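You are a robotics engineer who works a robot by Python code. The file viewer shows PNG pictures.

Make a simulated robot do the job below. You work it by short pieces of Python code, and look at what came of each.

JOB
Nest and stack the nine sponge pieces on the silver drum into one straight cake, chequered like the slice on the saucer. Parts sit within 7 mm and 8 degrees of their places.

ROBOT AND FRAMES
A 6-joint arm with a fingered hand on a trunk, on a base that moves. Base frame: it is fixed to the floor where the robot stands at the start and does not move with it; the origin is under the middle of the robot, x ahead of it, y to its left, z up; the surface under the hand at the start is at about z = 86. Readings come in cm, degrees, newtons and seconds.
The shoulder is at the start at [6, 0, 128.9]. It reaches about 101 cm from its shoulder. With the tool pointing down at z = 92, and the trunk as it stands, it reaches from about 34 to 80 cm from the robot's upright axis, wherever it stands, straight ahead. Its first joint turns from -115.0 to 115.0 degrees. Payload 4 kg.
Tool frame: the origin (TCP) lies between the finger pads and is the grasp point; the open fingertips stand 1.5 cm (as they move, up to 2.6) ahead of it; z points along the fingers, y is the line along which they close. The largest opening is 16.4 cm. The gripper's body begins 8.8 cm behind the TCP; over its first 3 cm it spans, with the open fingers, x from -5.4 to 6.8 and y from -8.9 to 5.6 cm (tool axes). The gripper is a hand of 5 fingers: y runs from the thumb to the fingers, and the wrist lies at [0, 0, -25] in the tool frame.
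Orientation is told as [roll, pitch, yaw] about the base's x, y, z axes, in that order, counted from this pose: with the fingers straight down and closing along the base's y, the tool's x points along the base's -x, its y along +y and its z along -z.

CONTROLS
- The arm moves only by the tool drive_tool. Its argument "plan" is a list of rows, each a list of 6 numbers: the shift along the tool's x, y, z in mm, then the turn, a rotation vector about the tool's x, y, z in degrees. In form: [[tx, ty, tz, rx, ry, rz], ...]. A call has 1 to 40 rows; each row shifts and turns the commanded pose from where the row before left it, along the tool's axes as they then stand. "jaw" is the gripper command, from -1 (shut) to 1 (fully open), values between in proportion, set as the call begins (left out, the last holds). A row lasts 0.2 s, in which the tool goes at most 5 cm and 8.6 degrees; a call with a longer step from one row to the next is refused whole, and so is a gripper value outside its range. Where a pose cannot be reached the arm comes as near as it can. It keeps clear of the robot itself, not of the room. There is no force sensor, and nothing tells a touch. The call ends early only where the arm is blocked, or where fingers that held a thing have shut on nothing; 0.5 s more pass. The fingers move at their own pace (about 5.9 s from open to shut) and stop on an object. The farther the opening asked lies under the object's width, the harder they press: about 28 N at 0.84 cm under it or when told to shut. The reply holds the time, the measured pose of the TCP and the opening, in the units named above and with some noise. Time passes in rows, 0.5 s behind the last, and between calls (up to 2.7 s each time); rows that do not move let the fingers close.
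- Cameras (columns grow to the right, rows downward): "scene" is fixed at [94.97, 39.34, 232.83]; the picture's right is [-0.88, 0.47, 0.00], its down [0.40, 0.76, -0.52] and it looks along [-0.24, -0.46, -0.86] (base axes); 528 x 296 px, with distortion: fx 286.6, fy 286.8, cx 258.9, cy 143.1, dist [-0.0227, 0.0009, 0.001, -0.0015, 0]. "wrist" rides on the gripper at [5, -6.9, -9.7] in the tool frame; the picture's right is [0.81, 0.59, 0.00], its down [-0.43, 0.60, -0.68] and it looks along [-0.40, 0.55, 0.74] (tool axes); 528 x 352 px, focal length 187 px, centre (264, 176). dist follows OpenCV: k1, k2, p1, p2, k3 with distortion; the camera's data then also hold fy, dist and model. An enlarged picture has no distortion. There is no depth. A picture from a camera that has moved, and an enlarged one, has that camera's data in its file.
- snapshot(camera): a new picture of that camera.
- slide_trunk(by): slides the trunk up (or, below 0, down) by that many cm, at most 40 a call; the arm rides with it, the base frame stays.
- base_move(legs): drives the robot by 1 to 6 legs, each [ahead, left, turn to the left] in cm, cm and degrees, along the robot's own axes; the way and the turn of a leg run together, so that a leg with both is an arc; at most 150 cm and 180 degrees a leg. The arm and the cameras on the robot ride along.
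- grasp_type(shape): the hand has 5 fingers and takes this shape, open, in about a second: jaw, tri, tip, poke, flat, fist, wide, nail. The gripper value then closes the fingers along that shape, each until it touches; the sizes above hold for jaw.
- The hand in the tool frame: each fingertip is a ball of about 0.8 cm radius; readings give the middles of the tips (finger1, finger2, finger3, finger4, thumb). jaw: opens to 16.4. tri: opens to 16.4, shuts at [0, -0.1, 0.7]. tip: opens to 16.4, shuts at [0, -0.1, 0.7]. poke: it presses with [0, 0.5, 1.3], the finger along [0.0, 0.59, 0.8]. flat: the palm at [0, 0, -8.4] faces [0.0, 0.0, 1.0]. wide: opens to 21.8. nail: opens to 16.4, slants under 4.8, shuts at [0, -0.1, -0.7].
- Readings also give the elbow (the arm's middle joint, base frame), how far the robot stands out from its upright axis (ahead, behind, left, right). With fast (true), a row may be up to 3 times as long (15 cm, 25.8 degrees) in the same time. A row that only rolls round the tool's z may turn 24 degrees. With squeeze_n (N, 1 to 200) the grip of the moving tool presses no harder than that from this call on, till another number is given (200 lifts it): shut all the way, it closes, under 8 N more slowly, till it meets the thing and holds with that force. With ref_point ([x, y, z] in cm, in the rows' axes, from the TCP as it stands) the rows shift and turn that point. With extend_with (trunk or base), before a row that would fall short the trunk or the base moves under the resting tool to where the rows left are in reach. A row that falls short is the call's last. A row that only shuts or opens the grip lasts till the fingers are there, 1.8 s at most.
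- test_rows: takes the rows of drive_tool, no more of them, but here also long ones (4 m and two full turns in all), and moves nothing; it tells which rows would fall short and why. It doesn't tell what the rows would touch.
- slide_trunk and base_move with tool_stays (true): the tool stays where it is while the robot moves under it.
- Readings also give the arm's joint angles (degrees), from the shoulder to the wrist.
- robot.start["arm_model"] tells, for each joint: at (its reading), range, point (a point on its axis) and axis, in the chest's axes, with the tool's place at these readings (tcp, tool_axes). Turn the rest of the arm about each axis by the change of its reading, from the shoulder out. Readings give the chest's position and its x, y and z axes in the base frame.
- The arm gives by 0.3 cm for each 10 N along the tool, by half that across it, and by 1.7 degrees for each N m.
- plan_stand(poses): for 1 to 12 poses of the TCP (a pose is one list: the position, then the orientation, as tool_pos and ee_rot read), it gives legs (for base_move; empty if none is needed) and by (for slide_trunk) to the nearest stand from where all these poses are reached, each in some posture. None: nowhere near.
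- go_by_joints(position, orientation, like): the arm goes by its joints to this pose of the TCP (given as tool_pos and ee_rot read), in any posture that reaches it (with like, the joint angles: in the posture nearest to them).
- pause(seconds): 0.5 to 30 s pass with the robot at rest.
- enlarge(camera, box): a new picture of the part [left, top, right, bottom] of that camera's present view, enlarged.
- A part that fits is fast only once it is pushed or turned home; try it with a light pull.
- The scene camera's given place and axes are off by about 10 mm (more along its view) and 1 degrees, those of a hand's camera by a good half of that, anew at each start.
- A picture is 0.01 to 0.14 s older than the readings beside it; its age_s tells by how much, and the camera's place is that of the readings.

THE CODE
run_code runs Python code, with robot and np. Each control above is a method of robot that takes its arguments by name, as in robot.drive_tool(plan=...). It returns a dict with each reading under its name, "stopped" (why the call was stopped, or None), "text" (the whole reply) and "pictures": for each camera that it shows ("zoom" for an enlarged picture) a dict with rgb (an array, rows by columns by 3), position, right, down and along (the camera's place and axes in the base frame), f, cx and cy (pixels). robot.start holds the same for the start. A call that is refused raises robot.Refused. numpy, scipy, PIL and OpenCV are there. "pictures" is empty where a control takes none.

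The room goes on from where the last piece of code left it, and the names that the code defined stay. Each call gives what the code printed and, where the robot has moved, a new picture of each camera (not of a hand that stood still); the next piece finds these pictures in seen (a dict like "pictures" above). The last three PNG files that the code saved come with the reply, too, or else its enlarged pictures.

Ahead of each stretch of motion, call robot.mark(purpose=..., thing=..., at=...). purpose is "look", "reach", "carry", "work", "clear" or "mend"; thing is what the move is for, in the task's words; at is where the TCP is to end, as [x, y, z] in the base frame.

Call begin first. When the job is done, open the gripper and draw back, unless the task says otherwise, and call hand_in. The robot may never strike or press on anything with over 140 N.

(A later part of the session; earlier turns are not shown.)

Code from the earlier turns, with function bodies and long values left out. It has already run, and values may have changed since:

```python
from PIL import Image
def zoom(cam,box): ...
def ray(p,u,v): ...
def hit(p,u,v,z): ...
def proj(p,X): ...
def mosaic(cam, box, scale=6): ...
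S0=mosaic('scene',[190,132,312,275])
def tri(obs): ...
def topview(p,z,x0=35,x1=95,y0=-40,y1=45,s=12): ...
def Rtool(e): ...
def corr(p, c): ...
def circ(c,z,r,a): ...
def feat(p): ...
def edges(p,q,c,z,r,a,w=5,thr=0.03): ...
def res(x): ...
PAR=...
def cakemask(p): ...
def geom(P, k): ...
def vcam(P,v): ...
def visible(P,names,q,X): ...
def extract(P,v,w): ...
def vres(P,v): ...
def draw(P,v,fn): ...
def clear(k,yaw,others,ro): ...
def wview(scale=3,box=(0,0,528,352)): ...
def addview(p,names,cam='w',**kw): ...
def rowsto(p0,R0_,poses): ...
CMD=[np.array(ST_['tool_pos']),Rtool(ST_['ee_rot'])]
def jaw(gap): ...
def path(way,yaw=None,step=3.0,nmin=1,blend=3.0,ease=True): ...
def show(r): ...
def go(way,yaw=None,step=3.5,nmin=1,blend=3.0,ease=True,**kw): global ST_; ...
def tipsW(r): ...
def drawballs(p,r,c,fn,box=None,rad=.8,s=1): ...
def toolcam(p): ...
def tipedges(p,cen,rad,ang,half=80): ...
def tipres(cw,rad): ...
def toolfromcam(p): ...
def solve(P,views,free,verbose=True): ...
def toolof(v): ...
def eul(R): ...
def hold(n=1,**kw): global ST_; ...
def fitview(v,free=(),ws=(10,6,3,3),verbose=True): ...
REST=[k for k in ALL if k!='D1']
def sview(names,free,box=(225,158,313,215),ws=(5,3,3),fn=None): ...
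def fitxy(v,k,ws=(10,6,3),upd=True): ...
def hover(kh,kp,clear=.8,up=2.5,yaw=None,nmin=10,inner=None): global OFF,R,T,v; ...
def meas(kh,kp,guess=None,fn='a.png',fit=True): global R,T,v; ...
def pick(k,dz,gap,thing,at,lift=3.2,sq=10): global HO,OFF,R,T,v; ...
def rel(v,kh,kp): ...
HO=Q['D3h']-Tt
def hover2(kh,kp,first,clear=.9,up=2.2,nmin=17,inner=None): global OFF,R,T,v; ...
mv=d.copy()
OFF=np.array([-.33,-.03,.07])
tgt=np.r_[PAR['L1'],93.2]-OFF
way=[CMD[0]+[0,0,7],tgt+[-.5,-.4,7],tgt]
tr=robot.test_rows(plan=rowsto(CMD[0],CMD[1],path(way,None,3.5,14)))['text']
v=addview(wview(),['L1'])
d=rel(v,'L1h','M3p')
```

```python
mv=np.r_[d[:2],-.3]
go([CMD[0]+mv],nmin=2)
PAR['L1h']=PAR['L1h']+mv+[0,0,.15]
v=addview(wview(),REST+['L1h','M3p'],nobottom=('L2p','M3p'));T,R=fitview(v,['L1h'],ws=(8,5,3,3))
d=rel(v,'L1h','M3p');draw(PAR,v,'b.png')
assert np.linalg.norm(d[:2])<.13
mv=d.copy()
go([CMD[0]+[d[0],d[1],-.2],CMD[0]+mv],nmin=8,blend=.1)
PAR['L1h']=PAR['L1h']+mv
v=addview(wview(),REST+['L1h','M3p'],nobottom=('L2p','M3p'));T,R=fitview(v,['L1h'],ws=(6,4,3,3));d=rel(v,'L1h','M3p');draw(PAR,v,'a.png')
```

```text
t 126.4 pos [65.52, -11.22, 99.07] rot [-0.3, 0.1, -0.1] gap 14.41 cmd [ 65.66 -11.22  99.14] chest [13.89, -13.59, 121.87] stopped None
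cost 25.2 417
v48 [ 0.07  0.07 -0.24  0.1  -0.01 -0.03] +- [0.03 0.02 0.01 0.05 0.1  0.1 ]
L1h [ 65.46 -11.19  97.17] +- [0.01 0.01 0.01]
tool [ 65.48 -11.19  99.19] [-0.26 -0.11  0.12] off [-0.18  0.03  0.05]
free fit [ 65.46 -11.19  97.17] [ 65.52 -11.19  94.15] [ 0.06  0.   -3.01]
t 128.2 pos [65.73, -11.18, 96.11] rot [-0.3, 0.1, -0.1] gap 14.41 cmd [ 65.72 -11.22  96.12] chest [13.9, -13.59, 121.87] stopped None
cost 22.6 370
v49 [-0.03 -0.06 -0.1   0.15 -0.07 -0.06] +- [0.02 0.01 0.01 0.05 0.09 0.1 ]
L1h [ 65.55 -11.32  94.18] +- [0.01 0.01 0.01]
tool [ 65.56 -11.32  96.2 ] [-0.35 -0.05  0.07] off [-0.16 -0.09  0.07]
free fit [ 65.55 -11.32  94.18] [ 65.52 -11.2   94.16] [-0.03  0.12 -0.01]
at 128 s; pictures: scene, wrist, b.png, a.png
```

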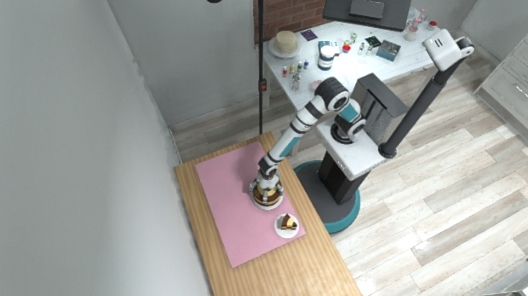

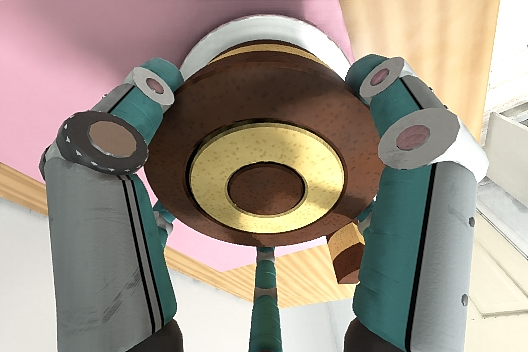

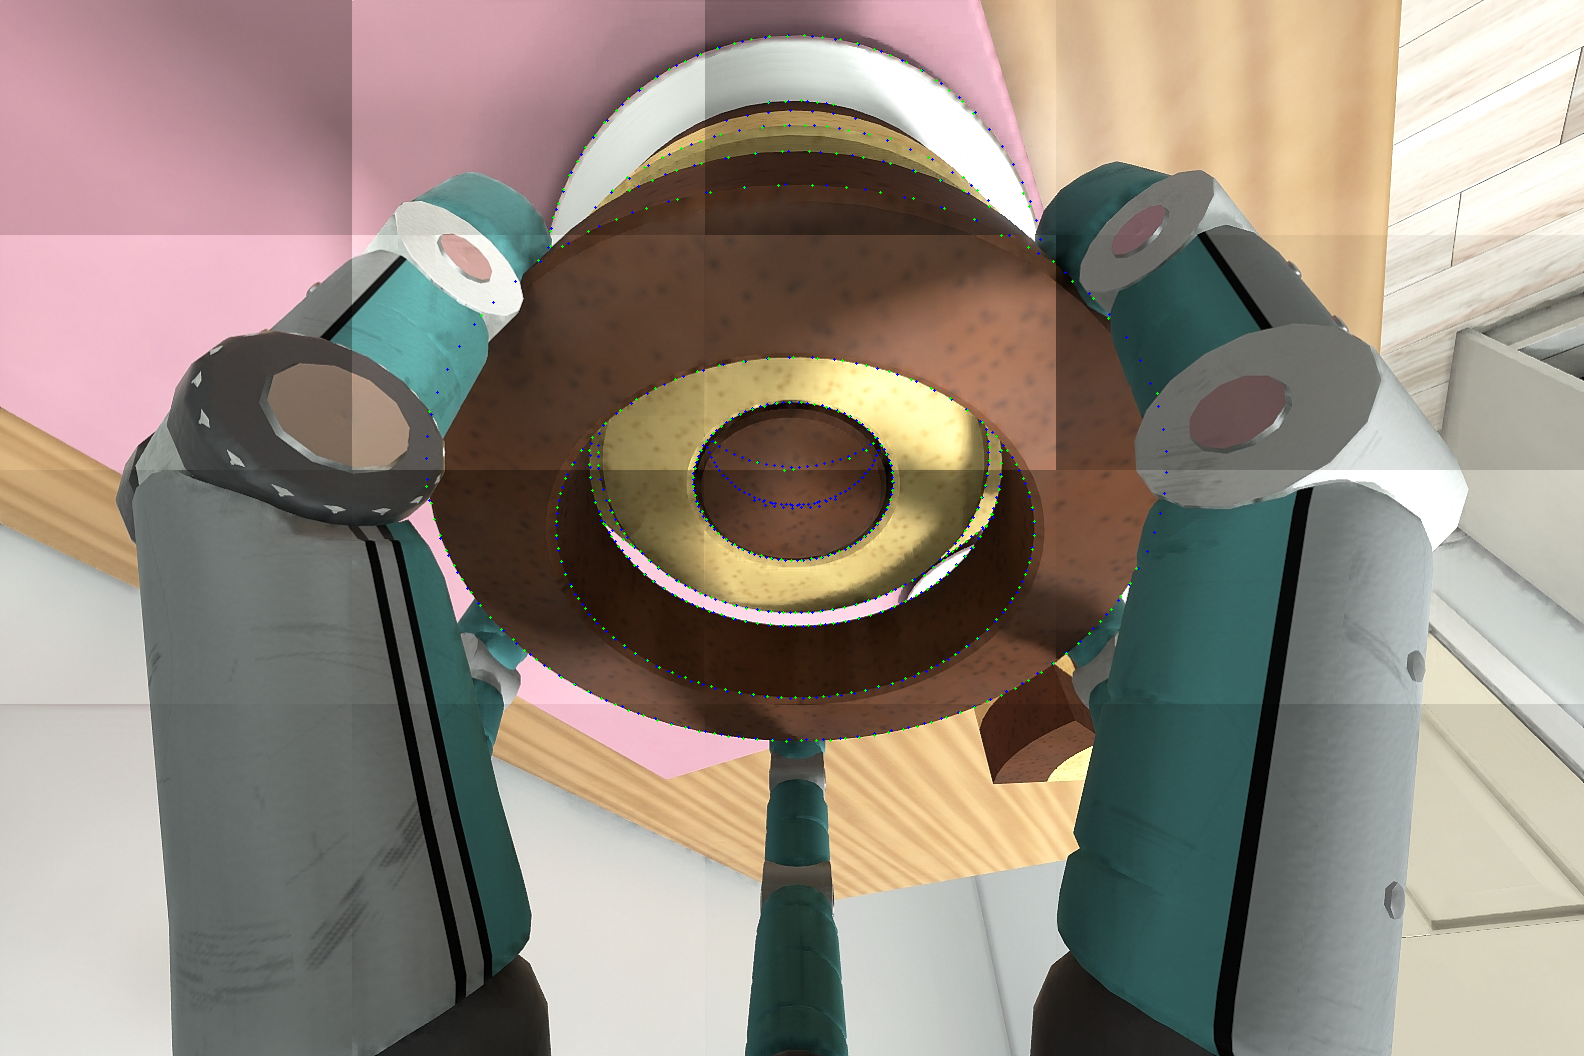

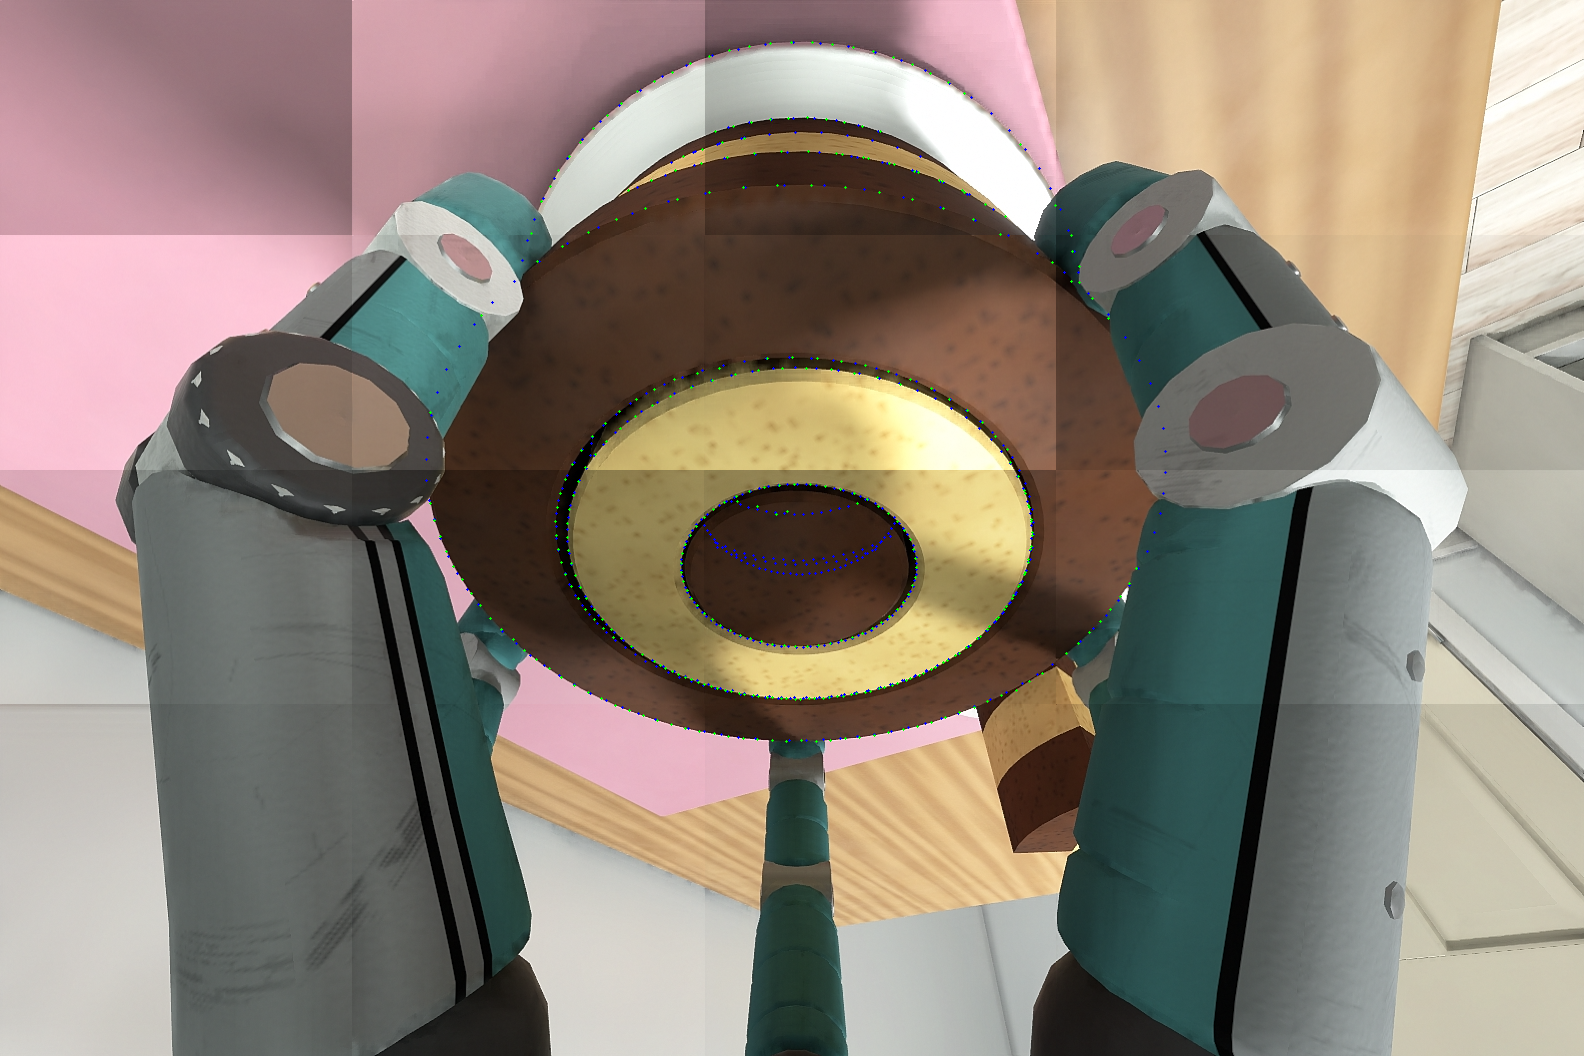

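```python
robot.mark(purpose='clear',thing='finished cake',at=[55,-25,110])
hold(1,jaw=1)
go([CMD[0]+[0,0,9],[55,-25,110]],nmin=12,blend=4)
PAR['L1p']=np.r_[PAR['L1h'][:2],94.16]
v=addview(wview(),['drum','L3p','L2p','L1p','M3p'],nobottom=('M3p',));T,R=fitview(v,['L2p','L1p','M3p'],ws=(8,5,3,3))
Image.fromarray(zoom('wrist',[165,100,365,233])['rgb']).resize((1056,704),Image.BICUBIC).save('a.png')
Q=sview(['L3p','L2p','L1p','M3p','drum'],['L3p','L2p','L1p','M3p','drum'])
SE=mosaic('scene',[190,132,312,275]);Image.fromarray(np.hstack([S0['rgb'],SE['rgb']])).save('b.png')
```

```text
t 129.6 pos [65.81, -11.3, 96.13] rot [-0.3, 0.1, -0.1] gap 16.36 cmd [ 65.72 -11.22  96.12] chest [13.89, -13.59, 121.87] stopped None
[[8.58, -2.85, 0.55], [5.39, 7.31, 0.76], [-5.24, 7.21, 0.75], [-8.67, -2.77, 0.6], [0.05, -8.95, 0.73]]
t 132.5 pos [54.78, -24.92, 110.07] rot [-0.2, 0.0, -0.1] gap 16.37 cmd [ 55. -25. 110.] chest [13.71, -13.6, 121.88] stopped None
cost 40.3 601
v50 [ 0.04  0.07  0.03 -0.1   0.05  0.01] +- [0.06 0.06 0.07 0.09 0.09 0.12]
L2p [ 65.53 -11.3   91.5 ] +- [0.1  0.11 0.21]
L1p [ 65.51 -11.31  94.14] +- [0.04 0.06 0.08]
M3p [ 65.42 -11.29  94.22] +- [0.05 0.07 0.09]
tool [ 54.86 -25.07 110.16] [-0.07 -0.09  0.05] off [-0.14 -0.07  0.16]
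scene: {'L3p': [65.41, -11.37, 88.6], 'L2p': [65.43, -11.54, 91.5], 'L1p': [65.47, -11.48, 94.14], 'M3p': [65.46, -11.3, 94.22], 'drum': [65.61, -11.17, 88.42, 8.84]}
at 132 s; pictures: scene, wrist, a.png, b.png
```

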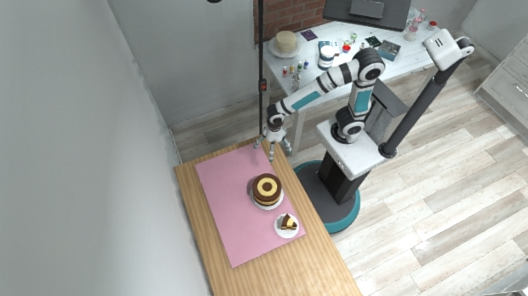

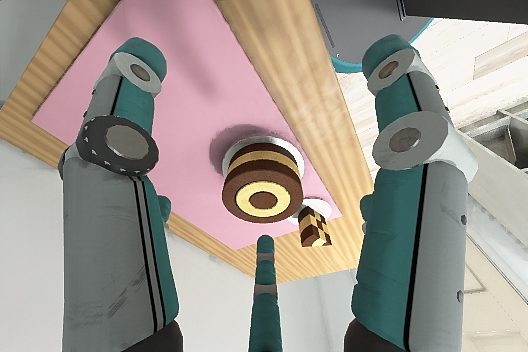

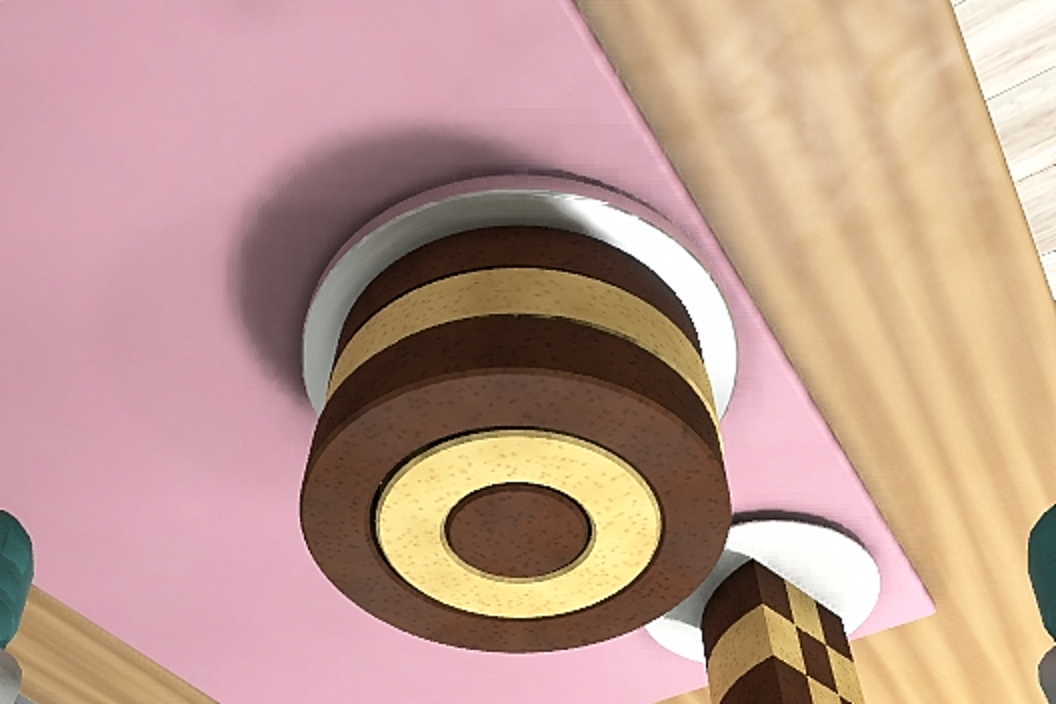

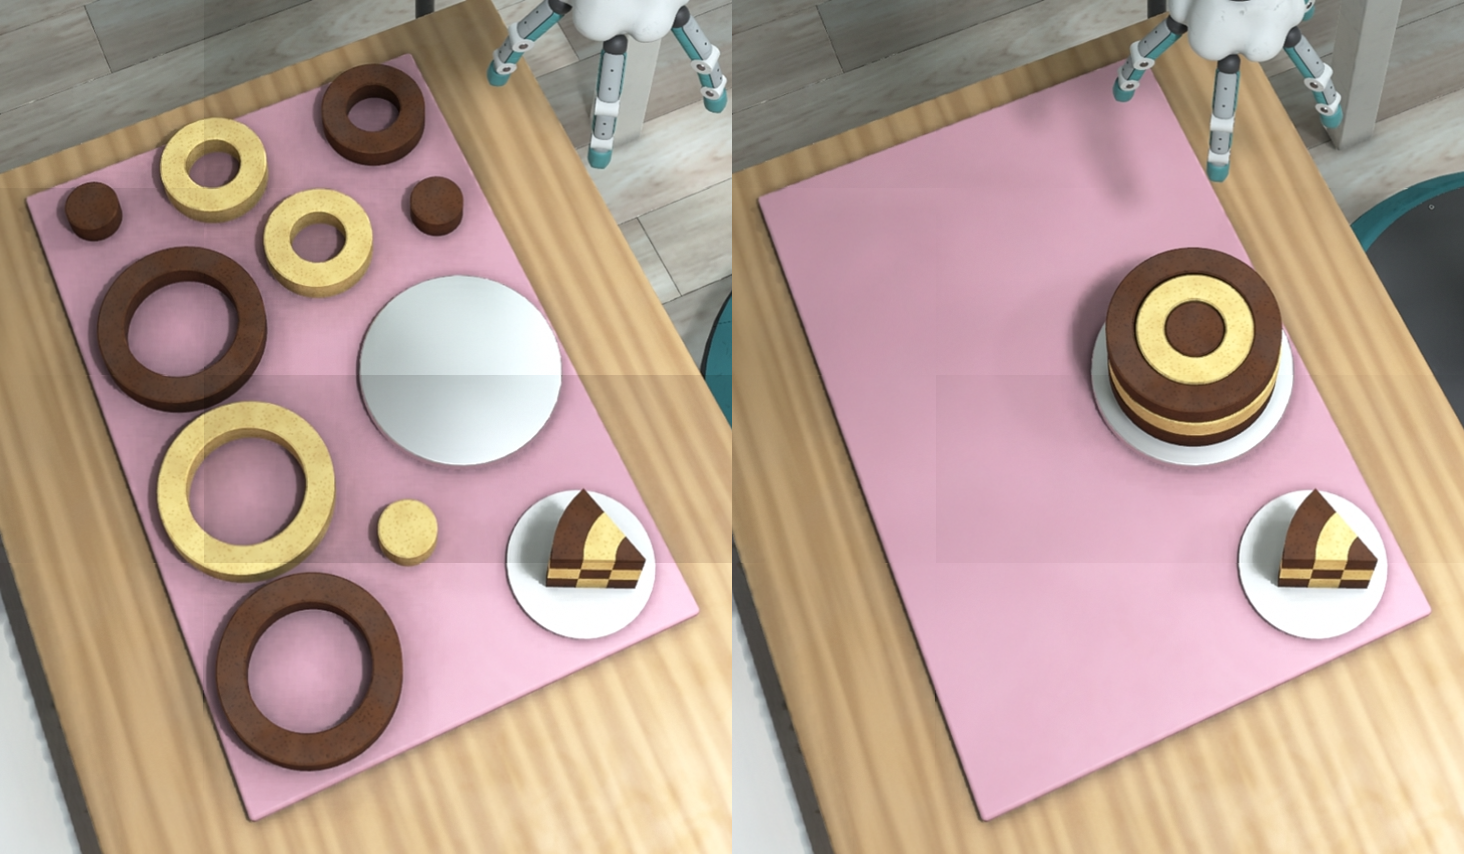

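Request:
hand_in()

```text
Handed in.
```

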